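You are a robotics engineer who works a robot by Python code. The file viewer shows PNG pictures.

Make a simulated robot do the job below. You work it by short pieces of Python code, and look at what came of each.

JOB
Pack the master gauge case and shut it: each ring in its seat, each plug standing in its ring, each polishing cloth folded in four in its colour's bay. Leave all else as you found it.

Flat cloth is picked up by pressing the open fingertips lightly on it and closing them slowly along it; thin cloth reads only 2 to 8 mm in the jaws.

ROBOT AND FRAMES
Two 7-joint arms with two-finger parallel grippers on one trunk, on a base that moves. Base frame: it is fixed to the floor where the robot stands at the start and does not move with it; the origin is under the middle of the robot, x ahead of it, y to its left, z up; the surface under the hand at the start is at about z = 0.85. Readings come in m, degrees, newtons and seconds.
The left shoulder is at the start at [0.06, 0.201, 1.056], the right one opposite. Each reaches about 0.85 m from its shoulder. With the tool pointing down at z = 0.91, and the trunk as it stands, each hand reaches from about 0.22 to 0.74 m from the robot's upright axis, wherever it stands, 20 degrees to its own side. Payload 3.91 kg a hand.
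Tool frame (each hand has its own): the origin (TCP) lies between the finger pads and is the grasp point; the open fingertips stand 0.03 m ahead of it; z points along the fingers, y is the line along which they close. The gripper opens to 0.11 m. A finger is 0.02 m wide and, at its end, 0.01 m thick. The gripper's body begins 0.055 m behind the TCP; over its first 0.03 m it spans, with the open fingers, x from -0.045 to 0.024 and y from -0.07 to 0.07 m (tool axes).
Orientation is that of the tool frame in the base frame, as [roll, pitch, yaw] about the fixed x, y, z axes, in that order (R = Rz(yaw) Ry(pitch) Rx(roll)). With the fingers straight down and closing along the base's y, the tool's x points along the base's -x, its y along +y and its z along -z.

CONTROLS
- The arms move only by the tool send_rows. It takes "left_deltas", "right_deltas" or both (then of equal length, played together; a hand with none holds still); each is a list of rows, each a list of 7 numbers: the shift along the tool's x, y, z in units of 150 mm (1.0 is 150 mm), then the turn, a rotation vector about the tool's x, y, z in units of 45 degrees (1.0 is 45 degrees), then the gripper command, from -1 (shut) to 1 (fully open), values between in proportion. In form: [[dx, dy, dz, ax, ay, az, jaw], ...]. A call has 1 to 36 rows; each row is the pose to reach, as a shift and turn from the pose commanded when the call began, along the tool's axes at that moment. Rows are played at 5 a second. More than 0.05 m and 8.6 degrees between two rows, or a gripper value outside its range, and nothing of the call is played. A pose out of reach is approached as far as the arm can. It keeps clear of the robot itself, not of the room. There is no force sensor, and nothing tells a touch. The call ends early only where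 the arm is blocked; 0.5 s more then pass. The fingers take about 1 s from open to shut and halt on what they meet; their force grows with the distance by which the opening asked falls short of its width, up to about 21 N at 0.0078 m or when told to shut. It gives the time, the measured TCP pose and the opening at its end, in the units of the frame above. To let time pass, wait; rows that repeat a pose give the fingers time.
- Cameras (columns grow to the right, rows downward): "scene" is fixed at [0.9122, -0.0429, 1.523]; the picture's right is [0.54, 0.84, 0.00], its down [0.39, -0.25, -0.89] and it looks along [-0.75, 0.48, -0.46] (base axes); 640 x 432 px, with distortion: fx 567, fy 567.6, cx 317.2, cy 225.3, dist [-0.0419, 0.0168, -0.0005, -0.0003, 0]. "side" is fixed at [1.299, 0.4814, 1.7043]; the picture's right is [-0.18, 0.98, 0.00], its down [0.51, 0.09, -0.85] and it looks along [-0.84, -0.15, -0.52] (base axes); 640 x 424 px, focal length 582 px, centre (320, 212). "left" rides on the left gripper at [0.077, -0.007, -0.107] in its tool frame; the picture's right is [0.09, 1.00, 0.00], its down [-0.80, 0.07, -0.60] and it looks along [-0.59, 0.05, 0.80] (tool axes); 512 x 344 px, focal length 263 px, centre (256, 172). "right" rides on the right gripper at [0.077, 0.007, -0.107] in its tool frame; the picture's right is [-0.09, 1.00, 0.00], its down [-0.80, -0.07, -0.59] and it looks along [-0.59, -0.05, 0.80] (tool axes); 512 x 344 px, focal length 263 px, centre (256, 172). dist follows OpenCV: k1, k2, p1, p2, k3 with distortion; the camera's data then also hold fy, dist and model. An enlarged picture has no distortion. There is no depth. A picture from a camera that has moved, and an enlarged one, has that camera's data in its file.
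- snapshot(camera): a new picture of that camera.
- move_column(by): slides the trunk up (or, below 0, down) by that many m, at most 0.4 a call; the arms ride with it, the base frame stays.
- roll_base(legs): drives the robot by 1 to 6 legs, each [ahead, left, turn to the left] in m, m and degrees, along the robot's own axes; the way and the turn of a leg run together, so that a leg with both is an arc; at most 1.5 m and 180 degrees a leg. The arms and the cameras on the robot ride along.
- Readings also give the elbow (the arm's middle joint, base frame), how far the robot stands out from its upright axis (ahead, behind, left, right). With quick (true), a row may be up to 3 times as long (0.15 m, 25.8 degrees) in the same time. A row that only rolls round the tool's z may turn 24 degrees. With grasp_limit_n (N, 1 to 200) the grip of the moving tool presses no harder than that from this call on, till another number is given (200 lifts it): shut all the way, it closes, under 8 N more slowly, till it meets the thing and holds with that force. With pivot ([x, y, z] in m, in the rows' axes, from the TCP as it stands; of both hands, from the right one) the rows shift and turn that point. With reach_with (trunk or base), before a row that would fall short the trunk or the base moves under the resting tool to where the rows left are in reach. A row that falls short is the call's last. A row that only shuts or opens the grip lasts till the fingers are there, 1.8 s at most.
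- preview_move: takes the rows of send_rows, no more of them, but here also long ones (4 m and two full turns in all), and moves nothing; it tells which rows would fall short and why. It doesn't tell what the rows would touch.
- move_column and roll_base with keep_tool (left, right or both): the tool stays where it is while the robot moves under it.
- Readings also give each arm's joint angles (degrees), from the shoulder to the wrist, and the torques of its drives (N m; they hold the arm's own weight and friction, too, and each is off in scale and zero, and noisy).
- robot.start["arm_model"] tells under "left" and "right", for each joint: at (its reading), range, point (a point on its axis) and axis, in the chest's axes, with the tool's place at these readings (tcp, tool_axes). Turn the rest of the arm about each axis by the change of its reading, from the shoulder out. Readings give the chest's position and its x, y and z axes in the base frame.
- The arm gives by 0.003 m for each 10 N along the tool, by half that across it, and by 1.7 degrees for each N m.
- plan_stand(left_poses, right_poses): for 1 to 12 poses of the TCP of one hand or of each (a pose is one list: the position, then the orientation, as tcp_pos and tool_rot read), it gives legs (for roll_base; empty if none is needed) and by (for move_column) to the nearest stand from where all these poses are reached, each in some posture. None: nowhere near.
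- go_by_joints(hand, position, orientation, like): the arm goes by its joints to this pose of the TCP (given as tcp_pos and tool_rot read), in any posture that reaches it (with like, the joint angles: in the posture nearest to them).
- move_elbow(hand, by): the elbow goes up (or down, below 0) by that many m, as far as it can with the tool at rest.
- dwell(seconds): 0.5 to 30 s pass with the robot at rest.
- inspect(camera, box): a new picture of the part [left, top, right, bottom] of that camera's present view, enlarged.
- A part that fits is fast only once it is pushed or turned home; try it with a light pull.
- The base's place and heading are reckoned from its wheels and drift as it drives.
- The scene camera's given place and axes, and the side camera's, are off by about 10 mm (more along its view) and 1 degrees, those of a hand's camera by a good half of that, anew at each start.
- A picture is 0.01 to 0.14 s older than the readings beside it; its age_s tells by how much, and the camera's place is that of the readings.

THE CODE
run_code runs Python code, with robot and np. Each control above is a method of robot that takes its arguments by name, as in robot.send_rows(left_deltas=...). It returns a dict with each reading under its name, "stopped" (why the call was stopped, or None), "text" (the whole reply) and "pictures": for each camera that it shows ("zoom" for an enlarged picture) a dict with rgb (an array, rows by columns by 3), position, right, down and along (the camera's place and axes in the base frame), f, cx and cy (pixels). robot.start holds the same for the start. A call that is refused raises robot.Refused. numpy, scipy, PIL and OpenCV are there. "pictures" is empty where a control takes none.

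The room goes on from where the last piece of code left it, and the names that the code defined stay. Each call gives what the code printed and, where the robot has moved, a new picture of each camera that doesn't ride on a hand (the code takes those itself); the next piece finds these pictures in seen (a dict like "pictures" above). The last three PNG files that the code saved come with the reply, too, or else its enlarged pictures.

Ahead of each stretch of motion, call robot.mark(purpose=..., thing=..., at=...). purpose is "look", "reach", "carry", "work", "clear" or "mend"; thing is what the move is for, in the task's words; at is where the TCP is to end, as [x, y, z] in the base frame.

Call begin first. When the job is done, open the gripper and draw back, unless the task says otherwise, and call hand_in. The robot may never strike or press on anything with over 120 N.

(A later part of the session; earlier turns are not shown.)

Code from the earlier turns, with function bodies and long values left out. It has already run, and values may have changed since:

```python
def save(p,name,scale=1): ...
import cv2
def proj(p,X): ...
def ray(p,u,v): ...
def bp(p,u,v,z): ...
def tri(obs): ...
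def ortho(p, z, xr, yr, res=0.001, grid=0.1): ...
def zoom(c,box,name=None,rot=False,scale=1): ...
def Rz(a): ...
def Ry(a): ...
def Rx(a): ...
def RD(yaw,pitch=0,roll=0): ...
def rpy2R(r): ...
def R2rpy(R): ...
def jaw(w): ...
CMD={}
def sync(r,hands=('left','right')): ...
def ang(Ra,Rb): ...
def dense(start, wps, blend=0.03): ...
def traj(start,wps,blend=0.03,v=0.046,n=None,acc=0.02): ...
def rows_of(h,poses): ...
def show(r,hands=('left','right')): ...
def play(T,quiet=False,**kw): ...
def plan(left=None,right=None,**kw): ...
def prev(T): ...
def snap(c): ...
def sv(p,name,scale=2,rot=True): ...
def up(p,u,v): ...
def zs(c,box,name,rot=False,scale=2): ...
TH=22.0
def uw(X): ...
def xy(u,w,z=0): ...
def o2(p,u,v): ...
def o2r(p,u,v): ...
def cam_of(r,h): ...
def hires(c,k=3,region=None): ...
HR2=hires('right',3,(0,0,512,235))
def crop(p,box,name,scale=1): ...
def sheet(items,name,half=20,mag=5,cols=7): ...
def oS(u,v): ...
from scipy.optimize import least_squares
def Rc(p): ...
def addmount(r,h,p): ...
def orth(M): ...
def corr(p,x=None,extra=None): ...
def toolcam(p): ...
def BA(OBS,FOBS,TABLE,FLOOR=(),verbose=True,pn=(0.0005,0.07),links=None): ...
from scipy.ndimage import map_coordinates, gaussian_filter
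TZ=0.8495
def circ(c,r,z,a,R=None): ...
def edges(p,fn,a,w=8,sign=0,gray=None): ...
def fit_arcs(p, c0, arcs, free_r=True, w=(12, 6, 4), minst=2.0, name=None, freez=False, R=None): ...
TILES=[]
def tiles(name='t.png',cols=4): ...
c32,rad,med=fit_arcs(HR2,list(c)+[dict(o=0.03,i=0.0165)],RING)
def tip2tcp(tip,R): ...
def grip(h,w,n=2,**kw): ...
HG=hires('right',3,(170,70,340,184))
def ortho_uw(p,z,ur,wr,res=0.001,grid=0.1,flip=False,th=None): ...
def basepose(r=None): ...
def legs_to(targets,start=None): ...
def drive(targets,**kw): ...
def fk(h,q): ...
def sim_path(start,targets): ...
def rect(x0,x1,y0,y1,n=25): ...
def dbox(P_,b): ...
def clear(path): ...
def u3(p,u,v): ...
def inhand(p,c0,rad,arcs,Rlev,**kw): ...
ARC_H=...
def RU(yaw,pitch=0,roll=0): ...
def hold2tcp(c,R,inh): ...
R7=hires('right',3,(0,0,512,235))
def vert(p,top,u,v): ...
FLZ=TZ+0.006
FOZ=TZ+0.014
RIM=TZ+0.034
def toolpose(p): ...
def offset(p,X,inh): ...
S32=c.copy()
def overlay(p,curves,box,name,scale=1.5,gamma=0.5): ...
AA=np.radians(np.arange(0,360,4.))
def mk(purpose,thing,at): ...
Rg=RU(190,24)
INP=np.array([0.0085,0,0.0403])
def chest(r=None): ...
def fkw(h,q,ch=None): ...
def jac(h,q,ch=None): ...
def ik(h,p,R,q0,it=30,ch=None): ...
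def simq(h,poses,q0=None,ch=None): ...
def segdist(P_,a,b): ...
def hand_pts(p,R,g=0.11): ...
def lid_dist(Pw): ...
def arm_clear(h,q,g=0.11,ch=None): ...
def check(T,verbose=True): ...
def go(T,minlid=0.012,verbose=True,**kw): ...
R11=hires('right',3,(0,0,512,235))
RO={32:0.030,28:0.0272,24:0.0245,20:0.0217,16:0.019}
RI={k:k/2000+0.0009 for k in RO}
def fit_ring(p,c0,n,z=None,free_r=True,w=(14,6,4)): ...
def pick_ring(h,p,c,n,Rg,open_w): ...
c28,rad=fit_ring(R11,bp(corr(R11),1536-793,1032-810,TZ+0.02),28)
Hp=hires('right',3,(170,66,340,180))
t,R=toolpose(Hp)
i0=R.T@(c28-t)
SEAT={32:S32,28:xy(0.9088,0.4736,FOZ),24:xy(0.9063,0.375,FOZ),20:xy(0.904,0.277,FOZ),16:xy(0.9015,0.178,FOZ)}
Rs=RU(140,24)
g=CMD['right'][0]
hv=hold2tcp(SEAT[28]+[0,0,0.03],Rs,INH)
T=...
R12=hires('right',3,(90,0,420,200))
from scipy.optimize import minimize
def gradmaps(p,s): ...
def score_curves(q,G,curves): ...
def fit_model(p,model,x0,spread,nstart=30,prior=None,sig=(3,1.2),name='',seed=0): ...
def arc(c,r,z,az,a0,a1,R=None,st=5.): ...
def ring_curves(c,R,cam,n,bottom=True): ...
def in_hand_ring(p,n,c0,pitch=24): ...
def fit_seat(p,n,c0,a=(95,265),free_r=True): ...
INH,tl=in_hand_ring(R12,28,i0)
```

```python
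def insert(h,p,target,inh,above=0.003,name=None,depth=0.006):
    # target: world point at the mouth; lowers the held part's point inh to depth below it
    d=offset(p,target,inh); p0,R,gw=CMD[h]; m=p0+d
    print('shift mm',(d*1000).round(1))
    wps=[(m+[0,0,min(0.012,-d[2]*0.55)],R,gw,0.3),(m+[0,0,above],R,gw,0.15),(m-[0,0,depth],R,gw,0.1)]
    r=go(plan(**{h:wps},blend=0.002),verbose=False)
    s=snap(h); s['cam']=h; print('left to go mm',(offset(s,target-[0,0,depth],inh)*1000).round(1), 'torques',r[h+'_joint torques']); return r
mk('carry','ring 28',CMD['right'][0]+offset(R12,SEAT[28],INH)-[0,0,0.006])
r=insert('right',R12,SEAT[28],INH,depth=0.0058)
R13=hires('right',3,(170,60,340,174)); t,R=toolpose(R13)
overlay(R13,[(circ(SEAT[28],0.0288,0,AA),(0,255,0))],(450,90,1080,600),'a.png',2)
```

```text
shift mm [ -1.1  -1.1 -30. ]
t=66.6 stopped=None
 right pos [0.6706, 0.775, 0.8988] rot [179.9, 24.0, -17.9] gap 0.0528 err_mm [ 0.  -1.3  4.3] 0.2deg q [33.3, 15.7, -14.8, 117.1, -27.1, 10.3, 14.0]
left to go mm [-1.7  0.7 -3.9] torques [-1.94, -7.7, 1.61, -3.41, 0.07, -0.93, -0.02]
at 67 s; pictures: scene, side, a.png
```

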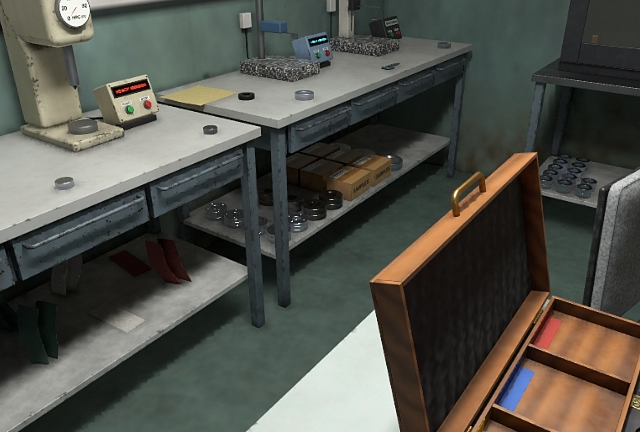

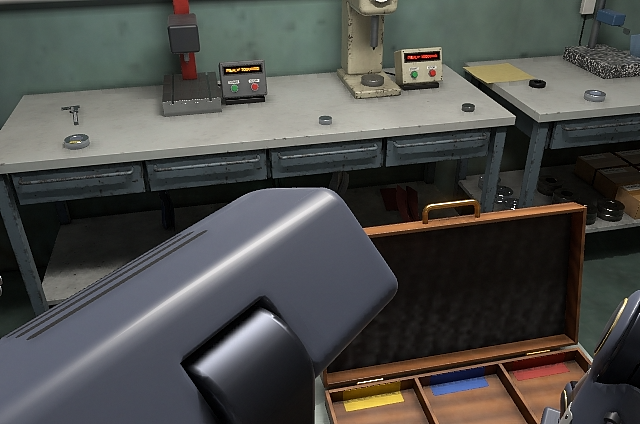

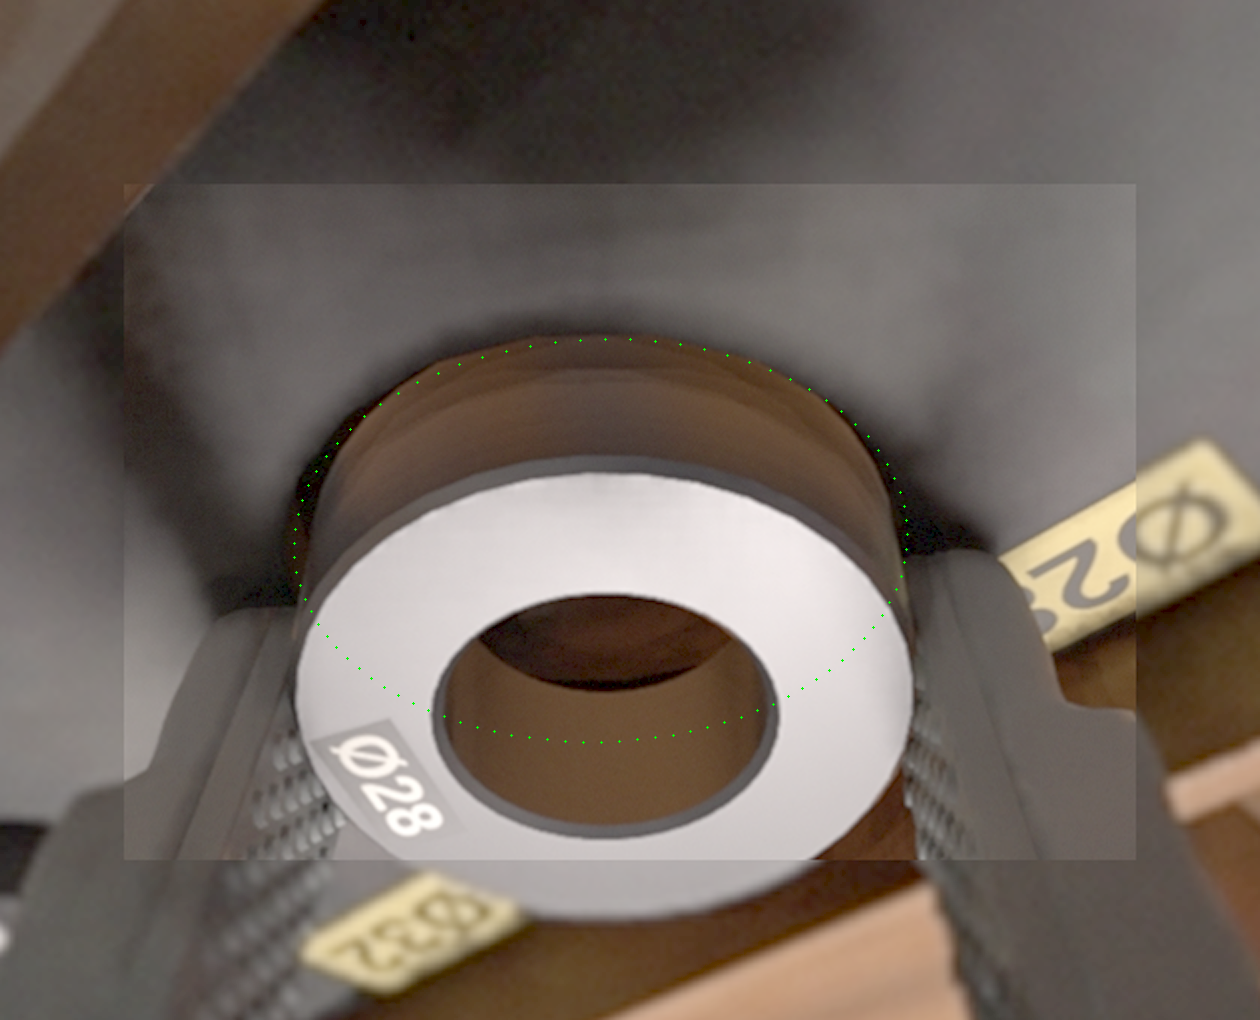

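```python
R13=hires('right',4,(150,50,380,200))
def ring_free(p,n,c0,yaw,spread=(0.004,0.004,0.004,12,2),t0=0,bottom=False,name='free'):
    cam=corr(p)['position']
    def RR(x): return Rz(yaw+TH)@Ry(x[3])@Rx(x[4])
    def model(x): R=RR(x); return ring_curves(x[:3]-R[:,2]*0.02,R,cam,n,bottom)
    x,s=fit_model(p,model,list(c0+np.array([0,0,0.02]))+[t0,0],spread,nstart=50,name=name); R=RR(x); return x[:3]-R[:,2]*0.02,R,x,s
t,R=toolpose(R13)
c,Rr,x,s=ring_free(R13,28,t+R@INH,140,t0=-8); F=Rz(140+TH)
print('tilt',x[3:],s,'bottom centre - seat (fwd,left,up)',F.T@(c-SEAT[28]),'far edge',F.T@(c+Rr[:,0]*RO[28]-SEAT[28]),'near',F.T@(c-Rr[:,0]*RO[28]-SEAT[28]))
print('tip',F.T@(t+R@[0.0096,0,0.03]-SEAT[28]))
s2=fit_seat(R13,28,SEAT[28],(120,240),free_r=False); print(F.T@(s2-SEAT[28]))
cam=corr(R12)['position']
def m32(x):
    c=np.array(x); d=c-cam; az=np.arctan2(d[1],d[0]); return [arc(c,0.029,0.02,az,170,330),arc(c,0.030,0.019,az,170,250),arc(c,0.0178,0.02,az,180,340)]
x,s=fit_model(R12,m32,S32-[0,0,0.007],[0.003,0.003,0.003]); print('ring32',uw(x),s)
tiles()
```

```text
tilt [-9.89241893  0.28248842] [np.float64(-105.6), np.float64(-105.6), np.float64(-105.6), np.float64(-105.6), np.float64(-105.6), np.float64(-105.6), np.float64(-105.6), np.float64(-105.6), np.float64(-105.6), np.float64(-105.4)] bottom centre - seat (fwd,left,up) [ 0.00442277 -0.00020915 -0.00282919] far edge [ 0.03126762 -0.00020915  0.00185232] near [-0.02242208 -0.00020915 -0.00751071]
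tip [-0.00394708  0.00023746  0.00439394]
seat 28 [0.9096 0.4729 0.8635] r 0.0285 [np.float64(-19.9), np.float64(-15.8), np.float64(-15.8), np.float64(-15.8), np.float64(-15.8), np.float64(-15.8)]
[-0.00090218 -0.00093011  0.        ]
ring32 [0.9067 0.5797 0.8515] [np.float64(-33.9), np.float64(-33.9), np.float64(-33.9), np.float64(-33.9), np.float64(-33.9), np.float64(-33.9)]
at 67 s; pictures: t.png
```

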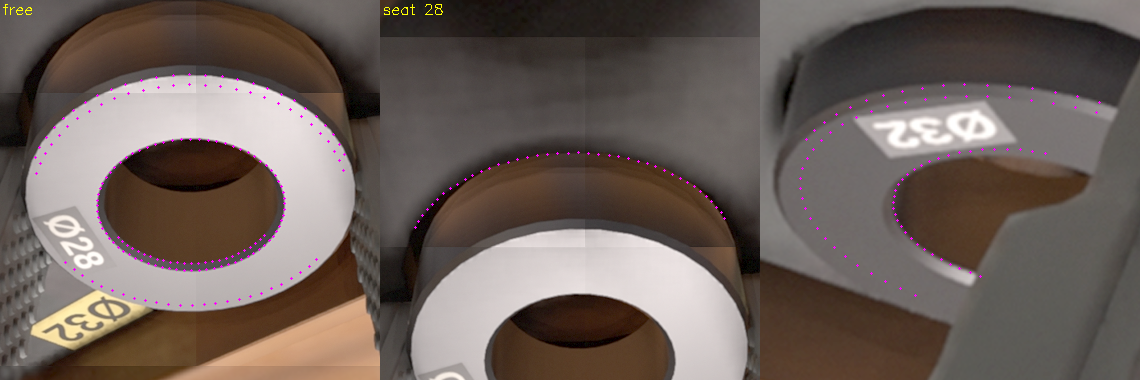

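```python
def fit_pts(p,groups,x0,model,name='pts'):
    # groups: list of pixel point arrays, model(x): list of dense curves; least squares of distances
    q=corr(p)
    def res(x):
        out=[]
        for G_,X in zip(groups,model(x)):
            uv=proj(q,X); a=uv[:-1]; b=uv[1:]-a; G_=np.asarray(G_,float)
            tt=np.clip(((G_[:,None]-a)*b).sum(-1)/(b*b).sum(-1),0,1); D=G_[:,None]-(a+tt[...,None]*b); dist=np.linalg.norm(D,axis=-1); i=dist.argmin(1); j=np.arange(len(G_))
            out.append(dist[j,i]*np.sign(b[i,0]*D[j,i,1]-b[i,1]*D[j,i,0]))
        return np.concatenate(out)
    s=least_squares(res,x0,x_scale=np.where(np.abs(x0)>2,1,0.001),loss='soft_l1'); return s.x,np.abs(s.fun).mean().round(2)
def c2(P_): return (np.array(P_,float)/2+[450,90])*4/3
t,R=toolpose(R13)
def m(x):
    Rr=Rz(140+TH)@Ry(x[3]); return [arc(x[:3],RO[28]-0.001,0,0,0,360,Rr,2),arc(x[:3],RI[28]+0.0009,0,0,0,360,Rr,2)]
x,e=fit_pts(R13,[c2([(607,473),(297,680),(914,685),(600,919),(400,535),(830,548)]),c2([(605,594),(432,712),(780,715),(603,839)])],np.r_[t+R@INH+[0,0,0.02],-12],m)
Rr=Rz(140+TH)@Ry(x[3]); c=x[:3]-Rr[:,2]*0.02
print(x[3],e,'bottom',F.T@(c-SEAT[28]),'far',F.T@(c+Rr[:,0]*RO[28]-SEAT[28]),'near',F.T@(c-Rr[:,0]*RO[28]-SEAT[28]))
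overlay(R13,[(X,(255,0,255)) for X in m(x)]+[(arc(c,RO[28],0.0008,0,0,360,Rr,3),(0,255,255))],(600,200,1500,800),'a.png',1.4)
INH2=R.T@(c-t); print(INH2)
```

```text
-10.894413596708397 3.04 bottom [-0.0007228   0.00010709  0.00132915] far [0.02603607 0.00010709 0.0064794 ] near [-0.02748168  0.00010709 -0.00382109]
[ 0.00790106 -0.00014503  0.03410772]
at 67 s; pictures: a.png
```

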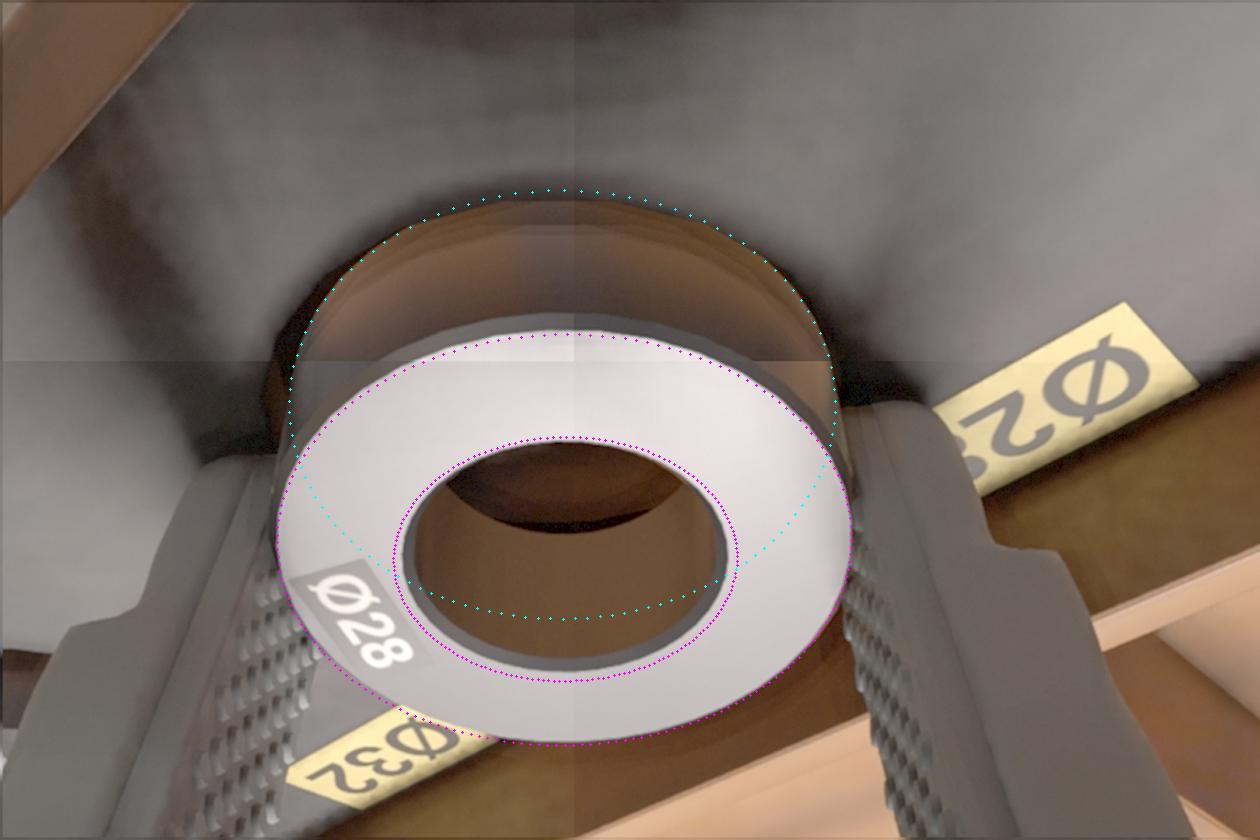

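```python
def ring_c(c,R,cam,ro,rc,bottom=True,ch=0.0009,H=0.020):
    d=R.T@(c-cam); az=np.arctan2(d[1],d[0])
    L=[arc(c,ro-ch,H,az,-70,70,R),arc(c,ro-ch,H,az,110,250,R),arc(c,ro,H-ch,az,115,245,R),arc(c,rc,H,az,0,355,R),arc(c,rc-ch,H-ch,az,-60,60,R)]
    if bottom: L.append(arc(c,ro,ch,az,105,255,R))
    return L
def ring_on_plane(p,c0,n,z=None,bottom=True,spread=0.002,name=''):
    z=TZ if z is None else z; cam=corr(p)['position']
    x,s=fit_model(p,lambda x:ring_c(np.array([x[0],x[1],z]),np.eye(3),cam,x[2],x[3],bottom),[c0[0],c0[1],RO[n],n/2000+0.0012],[spread,spread,0.0004,0.0005],nstart=30,sig=(2,1.0),name=name)
    c=np.array([x[0],x[1],z]); print(name,uw(c),'ro %.4f rc %.4f'%(x[2],x[3]),s[:3]); return c,x[2],x[3]
for nm,p,c0,n in (('HR2',HR2,c32,32),('HG',HG,c32,32),('R11',R11,c28,28),('Hp',Hp,c28,28)):
    c,ro,rc=ring_on_plane(p,c0,n,name=nm); t,R=toolpose(p); print('   in tool',(R.T@(c-t)).round(4))
t,R=toolpose(R13)
def m(x):
    Rr=Rz(140+TH)@Ry(x[3]); return [arc(x[:3],ro-0.0009,0,0,0,360,Rr,2),arc(x[:3],rc,0,0,0,360,Rr,2)]
x,e=fit_pts(R13,[c2([(607,473),(297,680),(914,685),(600,919)]),c2([(605,594),(432,712),(780,715),(603,839)])],np.r_[t+R@INH+[0,0,0.02],-12],m)
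Rr=Rz(140+TH)@Ry(x[3]); c=x[:3]-Rr[:,2]*0.02
print(x[3],e,'bottom',F.T@(c-SEAT[28]),'far',F.T@(c+Rr[:,0]*ro-SEAT[28]),'near',F.T@(c-Rr[:,0]*ro-SEAT[28])); INH2=R.T@(c-t); print(INH2); tiles()
```

```text
HR2 [0.5634 0.1456 0.8495] ro 0.0302 rc 0.0173 [np.float64(-92.2), np.float64(-92.2), np.float64(-92.2)]
   in tool [ 0.0027 -0.0005  0.182 ]
HG [0.5607 0.1455 0.8495] ro 0.0297 rc 0.0173 [np.float64(-95.2), np.float64(-95.2), np.float64(-95.2)]
   in tool [ 0.0104 -0.0001  0.0394]
R11 [ 0.5155 -0.0088  0.8495] ro 0.0277 rc 0.0153 [np.float64(-98.4), np.float64(-98.4), np.float64(-98.4)]
   in tool [ 0.0157 -0.0042  0.1504]
Hp [ 0.5173 -0.0077  0.8495] ro 0.0274 rc 0.0152 [np.float64(-97.1), np.float64(-97.1), np.float64(-97.1)]
   in tool [ 0.0105 -0.0001  0.0356]
-11.227485467205966 1.22 bottom [-1.38987573e-05  1.24071921e-04  7.43227212e-04] far [0.0268249  0.00012407 0.00607083] near [-0.0268527   0.00012407 -0.00458438]
[ 0.00749119 -0.00013145  0.03493104]
at 67 s; pictures: t.png
```

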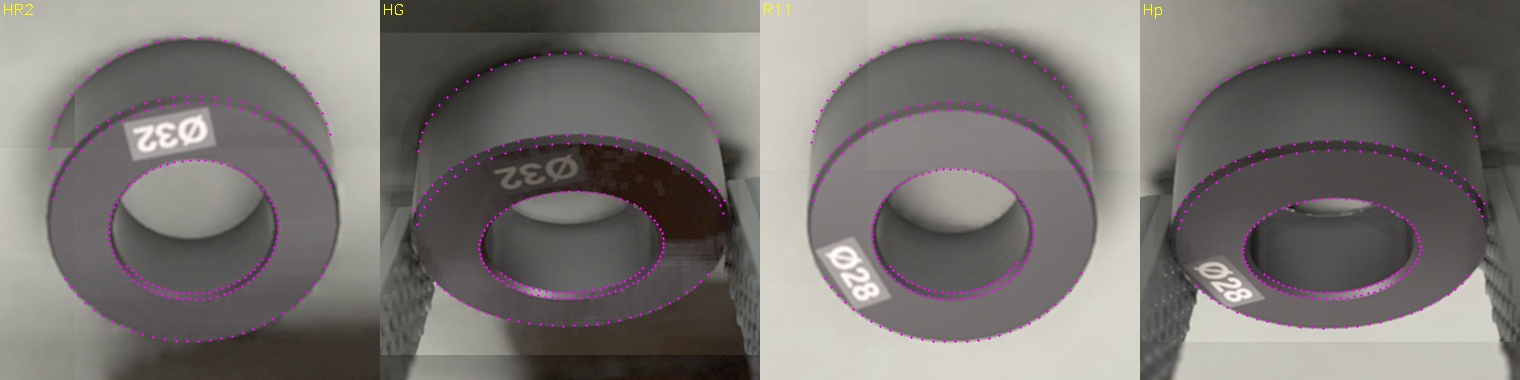

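```python
a12=lambda u,v:(corr(R12),270+u/1.4,v/1.4); a13=lambda u,v:(corr(R13),600+u/1.4,200+v/1.4)
sheet([('A',R12)+a12(1062,262)[1:],('B',R12)+a12(1114,327)[1:],('A',R13)+a13(1126,302)[1:],('B',R13)+a13(1199,385)[1:]],'a.png',cols=4,half=15,mag=8)
for p1,p2 in (((1062,262),(1126,302)),((1114,327),(1199,385))):
    X,e=tri([a12(*p1),a13(*p2)]); print(uw(X),e)
print(uw(corr(R12)['position']),uw(corr(R13)['position']))
def m(x): return [arc(x[:3],0.030-0.0009,0,0,0,360,None,2),arc(x[:3],0.0173,0,0,0,360,None,2)]
x,e=fit_pts(R12,[[a12(*p)[1:] for p in ((148,660),(200,612),(320,604),(200,722),(255,748))],[a12(*p)[1:] for p in ((218,675),(250,646),(310,641),(275,726))]],S32+[0,0,0.012],m); print('ring32 top',uw(x),e)
overlay(R12,[(X,(255,0,255)) for X in m(x)],(330,340,630,580),'b.png',4)
q=corr(R12); print([uw(bp(q,*a12(*p)[1:],z)) for p,z in (((985,556),RIM),((1062,517),FLZ),((0,665),FOZ),((435,5),FOZ))])
```

```text
[0.8795 0.4248 0.8616] [array([-0.3,  0.2]), array([ 0.6, -0.2])]
[0.8654 0.4245 0.8638] [array([-0.4,  0.3]), array([ 0.8, -0.2])]
[0.992  0.3925 0.993 ] [0.9926 0.3907 0.9607]
code46:9: RuntimeWarning: invalid value encountered in divide
  tt=np.clip(((G_[:,None]-a)*b).sum(-1)/(b*b).sum(-1),0,1); D=G_[:,None]-(a+tt[...,None]*b); dist=np.linalg.norm(D,axis=-1); i=dist.argmin(1); j=np.arange(len(G_))
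ring32 top [0.912  0.5694 0.8797] 0.54
[array([0.8565, 0.4557, 0.8835]), array([0.8214, 0.4551, 0.8555]), array([0.9532, 0.6284, 0.8635]), array([0.9619, 0.4561, 0.8635])]
at 67 s; pictures: a.png, b.png
```

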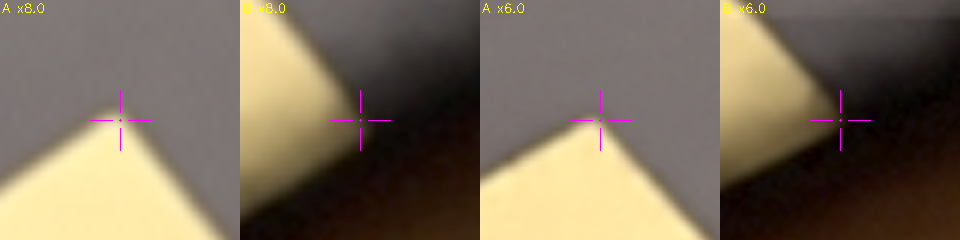

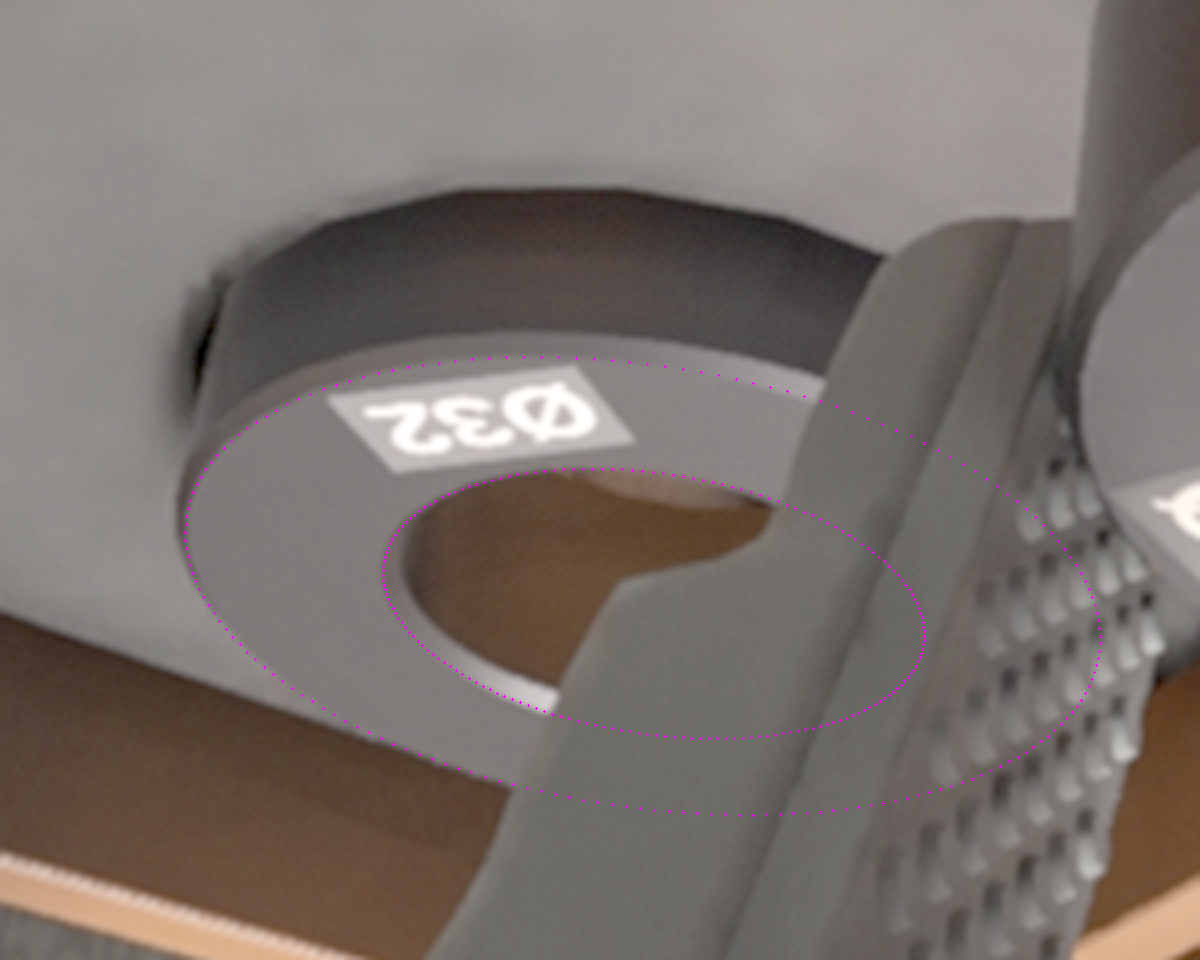

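```python
FLZ=0.8573; FOZ=0.8652; RO[28]=0.0274
s3=fit_seat(R12,28,SEAT[28],(70,290)); s4=fit_seat(R13,28,SEAT[28],(120,240),free_r=False); TILES.clear()
SEAT[28]=(s3+s4)/2
t,R=toolpose(R13); p0,R0,_=CMD['right']; bias=np.array([0,-0.0005,0.0008])
Rs=RU(140,24-11.2); INH=INH2.copy()
hv=hold2tcp(SEAT[28]+[0,0,0.004],Rs,INH)-bias
mk('mend','ring 28',hv)
r=go(plan(right=[(p0+[0,0,0.009],R0,0,0.3),(hv+[0,0,0.003],Rs,0,0.4),(hv,Rs,0,0.2)],blend=0.002))
R14=hires('right',4,(150,30,380,200)); t,R=toolpose(R14); print(offset(R14,SEAT[28],INH))
overlay(R14,[(circ(SEAT[28],0.0286,0,AA),(0,255,0)),(circ(t+R@INH,0.0274,0.0009,AA),(255,0,0)),(circ(t+R@INH,0.0265,0.02,AA),(255,0,255))],(600,120,1500,800),'a.png',1.4)
```

```text
seat 28 [0.9094 0.4717 0.8652] r 0.0284 [np.float64(-47.3), np.float64(-47.3), np.float64(-47.3), np.float64(-47.3), np.float64(-47.3), np.float64(-47.3)]
seat 28 [0.9107 0.4718 0.8652] r 0.0284 [np.float64(-18.6), np.float64(-18.6), np.float64(-18.6), np.float64(-18.6), np.float64(-18.6), np.float64(-18.1)]
right end q [ 37.  18.  -8. 108. -20.  29.   8.] margins [ 92.  99. 132.  36. 137.  86. 158.] lid 0.183 elbow [1.12 0.32 1.34] maxstep 5
5 rows: every row is in reach
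t=68.0 stopped=None
 right pos [0.6666, 0.778, 0.9039] rot [-179.9, 13.0, -18.0] gap 0.0528 err_mm [-0.8 -0.5 -0.2] 0.2deg q [40.3, 17.3, -4.9, 108.2, -22.5, 29.0, 9.5]
[ 0.00034543 -0.00038329 -0.00361393]
at 68 s; pictures: scene, side, a.png
```

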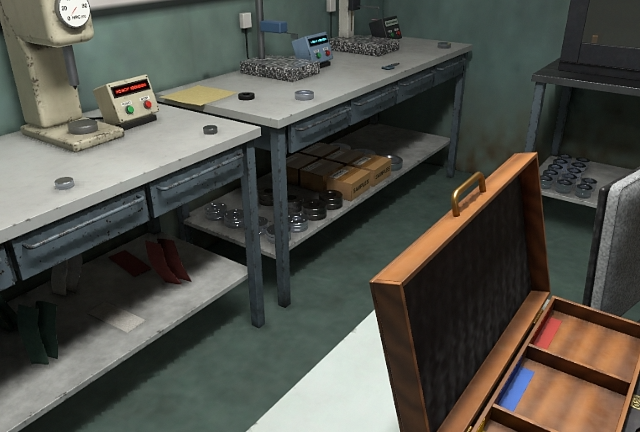

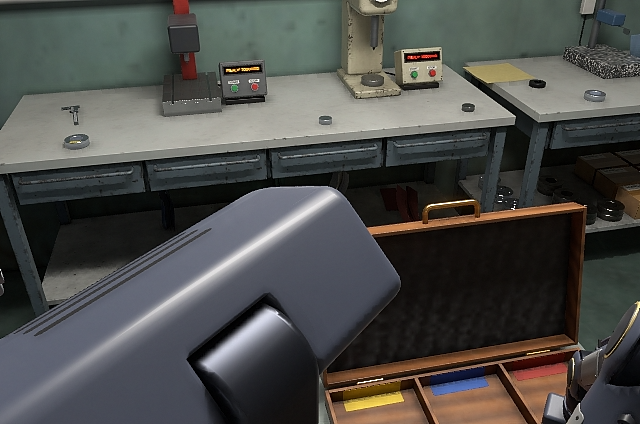

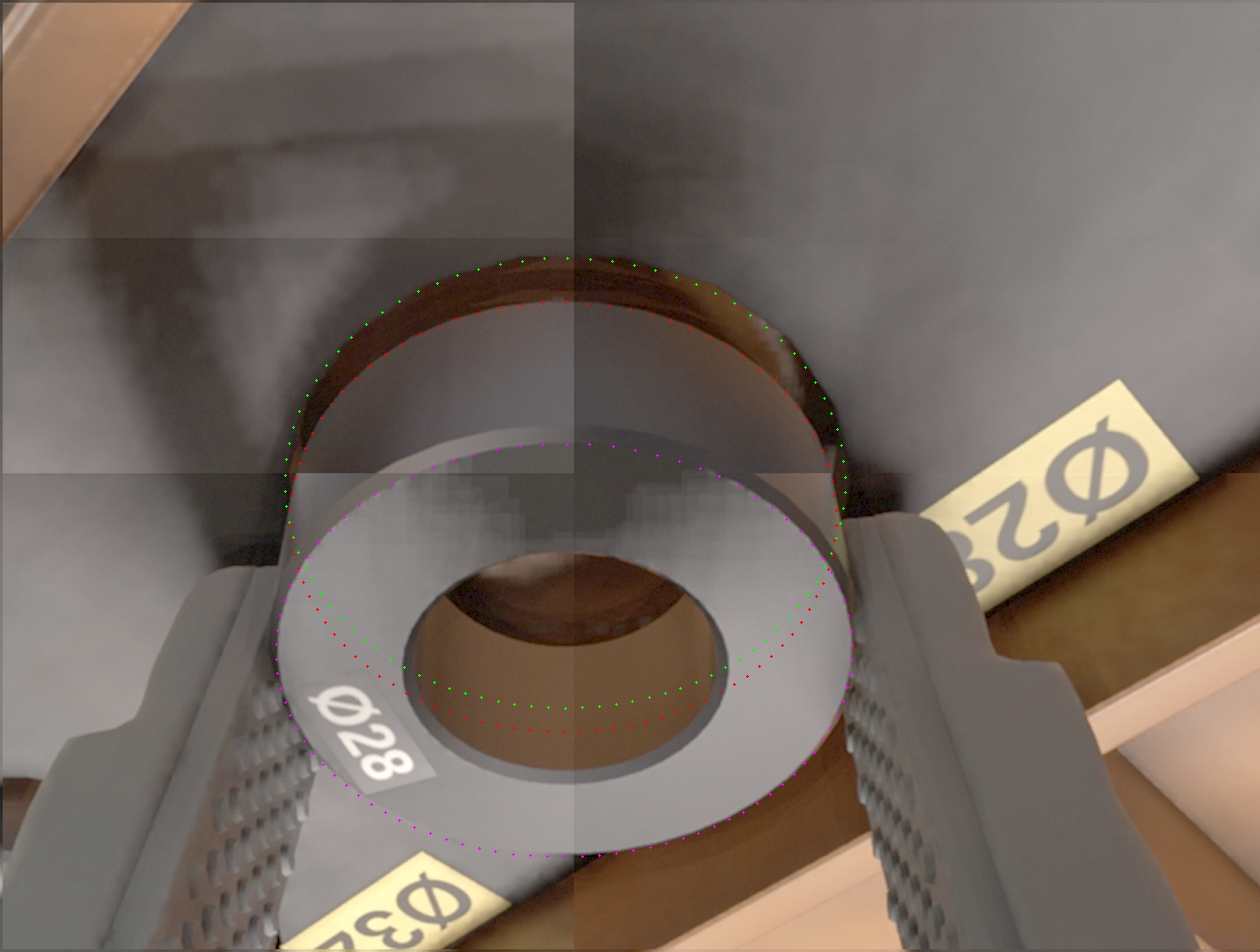

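```python
def lower(h,d,depth,n=4):
    p0,R,gw=CMD[h]; dz=d[2]-depth; sh=np.array([d[0],d[1],0])
    return play({h:[(p0+sh+[0,0,dz*f],R,gw) for f in np.linspace(0.15,1,n)]})
mk('carry','ring 28',CMD['right'][0]-[0,0,0.0075])
r=lower('right',offset(R14,SEAT[28],INH)+[0.0001,-0.0001,0],0.0038)
R15=hires('right',4,(150,50,380,200)); t,R=toolpose(R15); print(offset(R15,SEAT[28],INH),r['right_joint torques'])
overlay(R15,[(circ(SEAT[28],0.0284,0,AA),(0,255,0)),(circ(t+R@INH,0.0265,0.02,AA),(255,0,255))],(600,200,1500,800),'a.png',1.4)
```

```text
t=69.0 stopped=None
 right pos [0.6668, 0.7788, 0.9021] rot [-180.0, 13.4, -18.0] gap 0.0530 err_mm [-1.1  0.7  5.4] 0.6deg q [40.4, 17.6, -5.0, 108.4, -22.6, 28.1, 9.6]
[-0.00039237  0.00025692 -0.00250523] [-2.86, -6.66, 1.27, -2.05, -0.01, -0.45, 0.05]
at 69 s; pictures: scene, side, a.png
```

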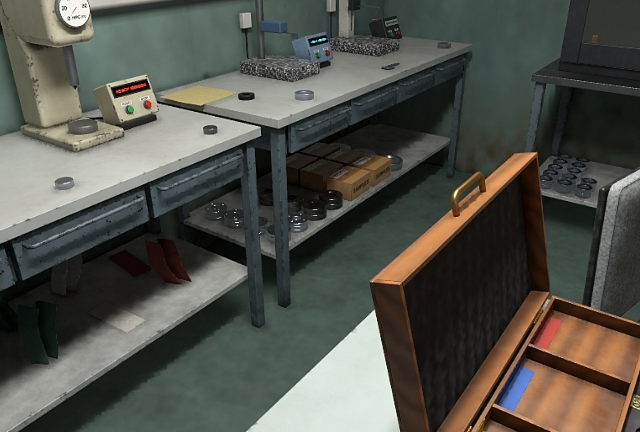

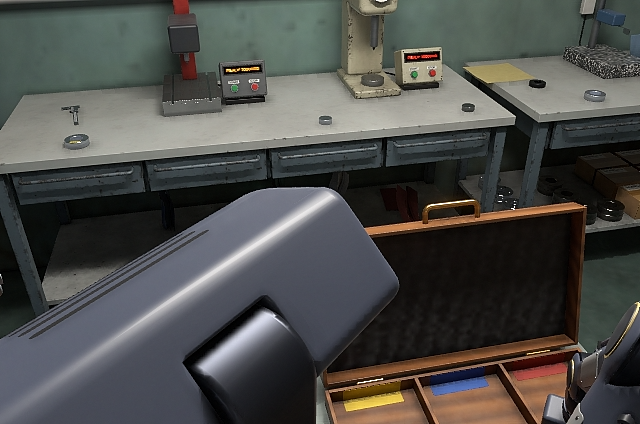

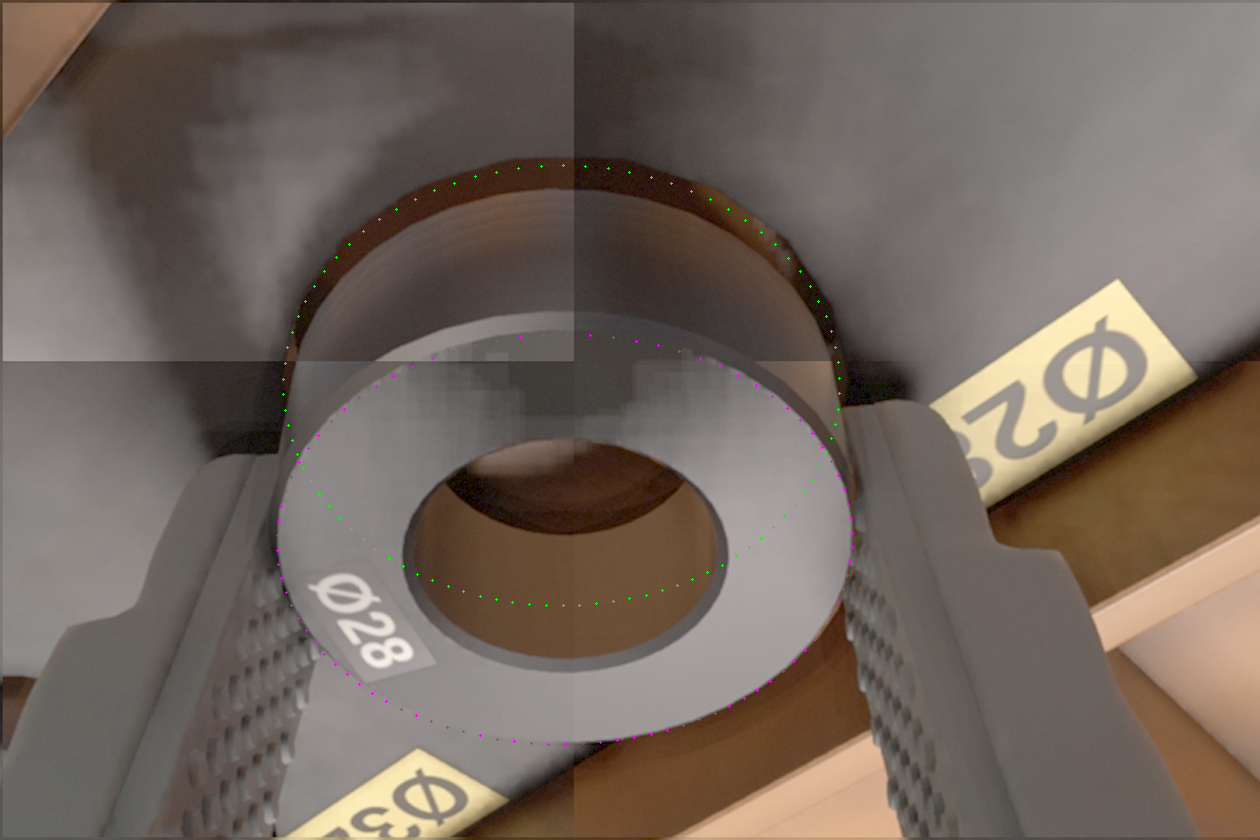

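```python
FOZ=float((t+R@INH)[2]); FLZ=FOZ-0.008; print(FOZ)
RO[28]=0.0269; s3=fit_seat(R12,28,SEAT[28]+xy(0.0015,-0.001),(70,290)); s4=fit_seat(R15,28,s3,(100,260)); s5=fit_seat(R14,28,s3,(100,260)); RO[28]=0.0274; tiles()
for p,s in ((R15,s4),(R14,s5)): print(F.T@offset(p,s,INH))
```

```text
0.8677052336793256
seat 28 [0.911  0.4701 0.8677] r 0.0279 [np.float64(-47.2), np.float64(-47.2), np.float64(-47.2), np.float64(-47.2), np.float64(-47.2), np.float64(-47.2)]
seat 28 [0.91   0.4716 0.8677] r 0.0275 [np.float64(-34.7), np.float64(-34.7), np.float64(-34.7), np.float64(-34.7), np.float64(-34.7), np.float64(-34.7)]
seat 28 [0.9087 0.4733 0.8677] r 0.0279 [np.float64(-32.8), np.float64(-32.8), np.float64(-32.8), np.float64(-32.8), np.float64(-32.8), np.float64(-32.8)]
[4.36885184e-04 1.44742275e-05 0.00000000e+00]
[ 1.62259430e-03 -7.58460790e-05 -1.10869908e-03]
at 69 s; pictures: t.png
```

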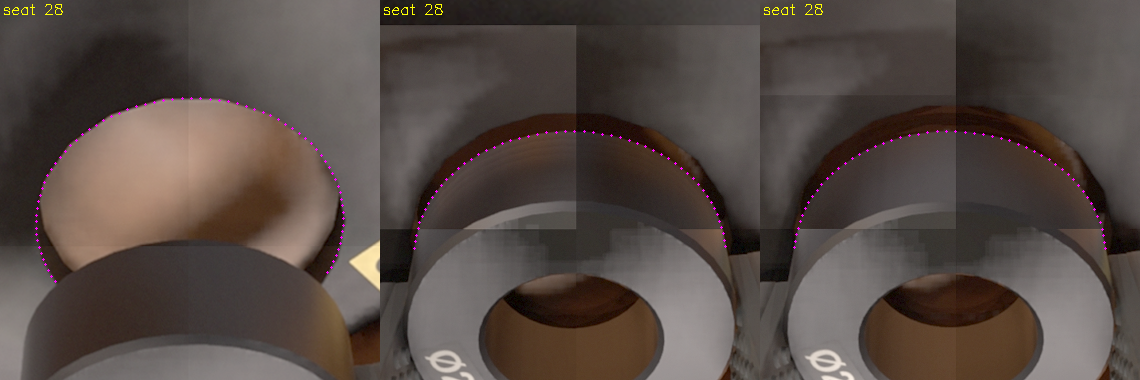

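```python
pts_=[(600+u/1.4,200+v/1.4) for u,v in ((565,157),(440,181),(350,240),(296,325),(690,181),(780,235),(832,320))]
x,e=fit_pts(R15,[pts_],s3[:2],lambda x:[arc(np.r_[x,FOZ],0.0279,0,0,0,360,None,2)]); s4=np.r_[x,FOZ]; d=offset(R15,s4,INH); print(uw(s4),e,F.T@d)
x,e=fit_pts(R15,[pts_],np.r_[s3[:2],0.028],lambda x:[arc(np.r_[x[:2],FOZ],x[2],0,0,0,360,None,2)]); print(x[2],e,F.T@offset(R15,np.r_[x[:2],FOZ],INH))
```

```text
[0.9116 0.4695 0.8677] 0.85 [-0.00219147  0.00057287  0.        ]
0.027527385261389335 0.44 [-0.00263535  0.00054302  0.        ]
at 69 s; pictures: none, as the robot has not moved
```

```python
p0,R0,_=CMD['right']; tm=toolpose(R15)[0]
# commanded pose of the free hover was 7.4 mm above the present command and 1.1 mm above contact
pc=p0+[0,0,0.0063]; sh=F@np.array([-0.0021,0.0004,0])
mk('mend','ring 28',pc+sh-[0,0,0.004])
r=play({'right':[(pc+[0,0,0.001],R0,0),(pc+sh+[0,0,0.001],R0,0),(pc+sh,R0,0),(pc+sh-[0,0,0.0015],R0,0),(pc+sh-[0,0,0.003],R0,0)]})
R16=hires('right',4,(150,50,380,200)); t,R=toolpose(R16); print(F.T@offset(R16,s4,INH),r['right_joint torques'])
overlay(R16,[(circ(s4,0.0279,0,AA),(0,255,0)),(circ(t+R@INH,0.0265,0.02,AA),(255,0,255))],(600,200,1500,800),'a.png',1.4)
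```

```text
t=70.2 stopped=None
 right pos [0.6685, 0.7767, 0.8997] rot [-179.9, 12.9, -18.0] gap 0.0532 err_mm [-1.2 -0.3 -0.3] 0.1deg q [40.1, 17.5, -5.2, 108.7, -22.7, 28.3, 9.8]
[-0.00144797 -0.00018126  0.00330239] [-2.78, -11.89, 1.76, -4.04, -0.07, -0.59, -0.03]
at 70 s; pictures: scene, side, a.png
```

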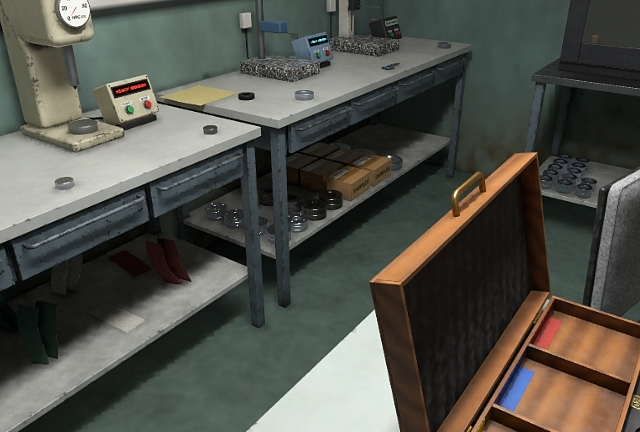

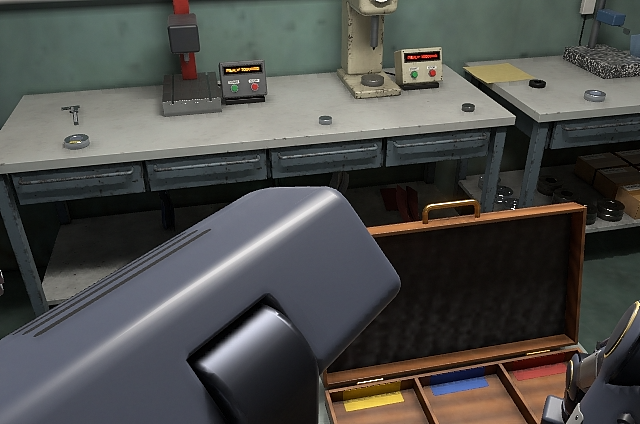

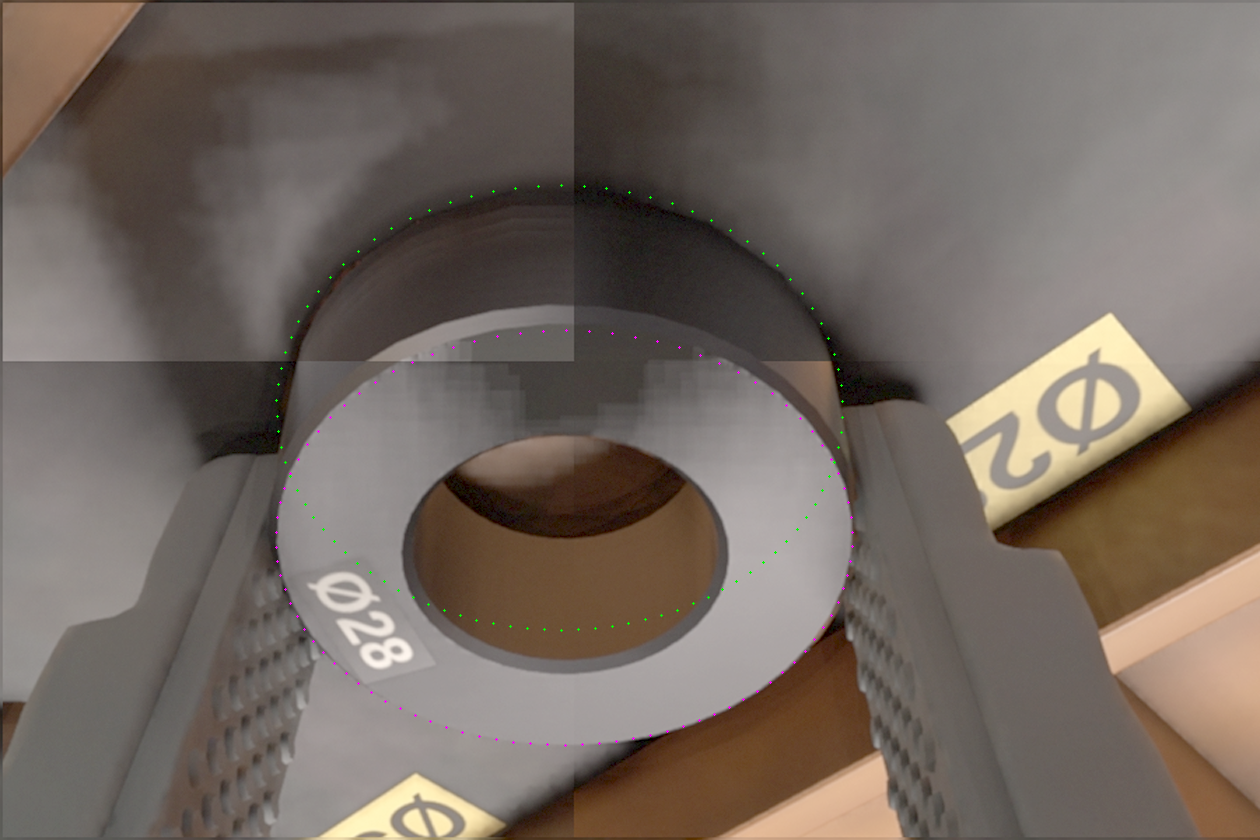

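```python
p0,R0,_=CMD['right']; p1=p0+F@np.array([-0.0003,0,-0.001])
mk('clear','ring 28',p1+[0,0,0.06])
r=play({'right':[(p1,R0,0),(p1,R0,0.063),(p1,R0,0.063)]})
R17=hires('right',4,(150,50,380,200)); t,R=toolpose(R17)
def ring_top(p,c0,n,name='',spread=(0.002,0.002,0.004),bottom=False):
    cam=corr(p)['position']
    x,s=fit_model(p,lambda x:ring_c(np.array(x),np.eye(3),cam,RO[n],n/2000+0.00125,bottom),c0,spread,nstart=40,sig=(2,1.0),name=name); print(name,'bottom at',uw(x),s[:3]); return x
x=ring_top(R17,np.r_[s4[:2],FLZ],28,'28 seated'); tiles()
overlay(R17,[(circ(s4,0.0279,0,AA),(0,255,0)),(circ(np.r_[s4[:2],FLZ],0.0265,0.02,AA),(255,0,255))],(600,200,1500,800),'a.png',1.4)
```

```text
t=71.5 stopped=None
 right pos [0.6701, 0.7769, 0.8993] rot [-180.0, 12.9, -18.0] gap 0.0626 err_mm [ 0.1 -0.   0.3] 0.1deg q [40.2, 17.7, -5.2, 108.9, -22.7, 28.0, 9.7]
28 seated bottom at [0.9115 0.4705 0.8578] [np.float64(-93.8), np.float64(-93.8), np.float64(-93.8)]
at 72 s; pictures: scene, side, t.png, a.png
```

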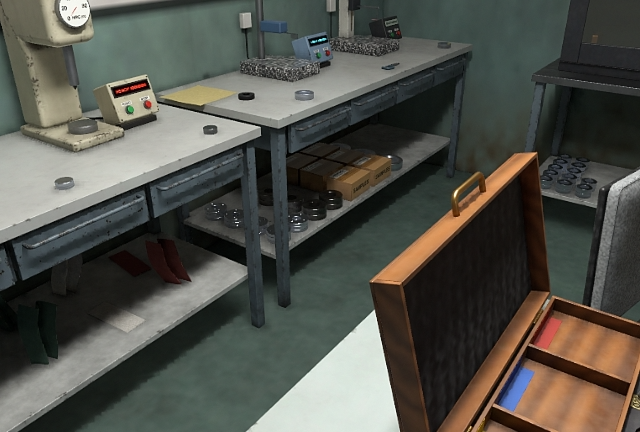

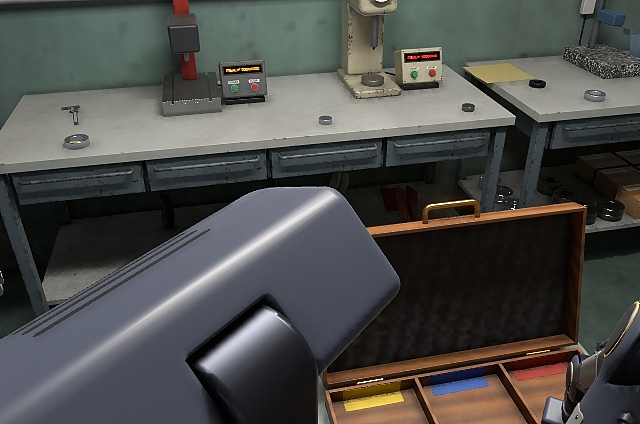

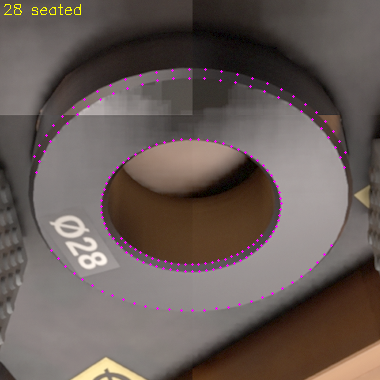

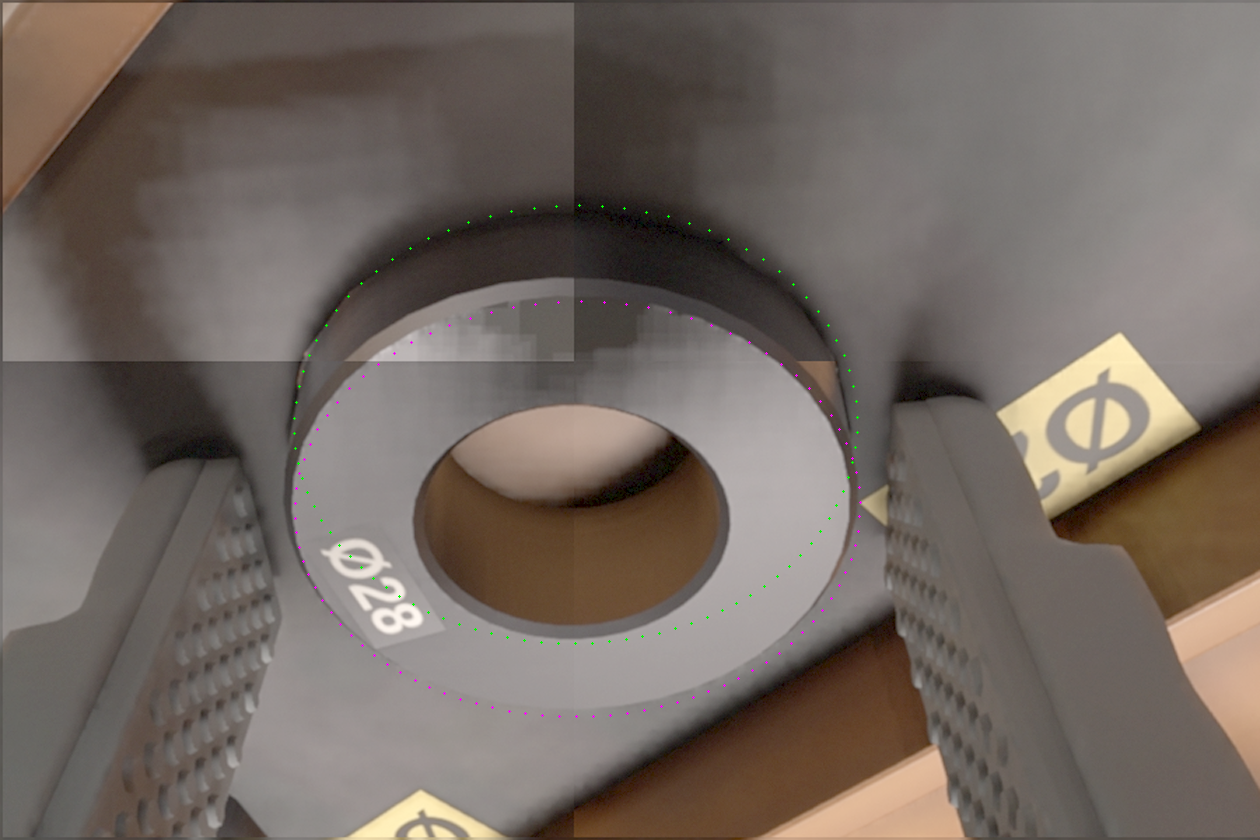

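```python
FLZ=0.8578; FOZ=0.8665
SEAT={32:xy(0.912,0.570,FOZ),28:xy(0.9112,0.4705,FOZ),24:xy(0.910,0.371,FOZ),20:xy(0.909,0.2715,FOZ),16:xy(0.908,0.172,FOZ)}
RO.update({24:0.0247,20:0.022,16:0.0192})
INP=np.array([0.004,0,0.041]); p0,R0,_=CMD['right']
Rg=RU(200,12); g=hold2tcp(xy(0.673,-0.162,TZ),Rg,INP); pre=g-Rg[:,2]*0.10
T=plan(right=[(p0+[0,0,0.08],R0,0.063,0.7),(xy(0.80,0.0,1.02),RU(188,12),0.07),(pre,Rg,0.072)],blend=0.06)
mk('reach','ring 24',g); r=go(T)
R18=hires('right',3,(0,0,512,235)); sv(R18,'r.png',1)
c24,ro,rc=ring_on_plane(R18,xy(0.673,-0.162,TZ),24,spread=0.006,name='24'); tiles()
```

```text
right end q [-24.  61.  26.  61. -46.  69.  35.] margins [ 89.  57. 121.  34. 118.  46. 125.] lid 0.137 elbow [0.92 0.11 1.25] maxstep 10
19 rows: every row is in reach
t=76.3 stopped=None
 right pos [0.704, 0.1193, 0.99] rot [179.9, 12.1, 41.8] gap 0.0716 err_mm [0.4 0.4 1.7] 0.2deg q [-24.5, 60.1, 24.7, 62.1, -44.3, 68.1, 34.6]
24 [ 0.6727 -0.1603  0.8495] ro 0.0250 rc 0.0130 [np.float64(-107.0), np.float64(-107.0), np.float64(-107.0)]
at 76 s; pictures: scene, side, r.png, t.png
```

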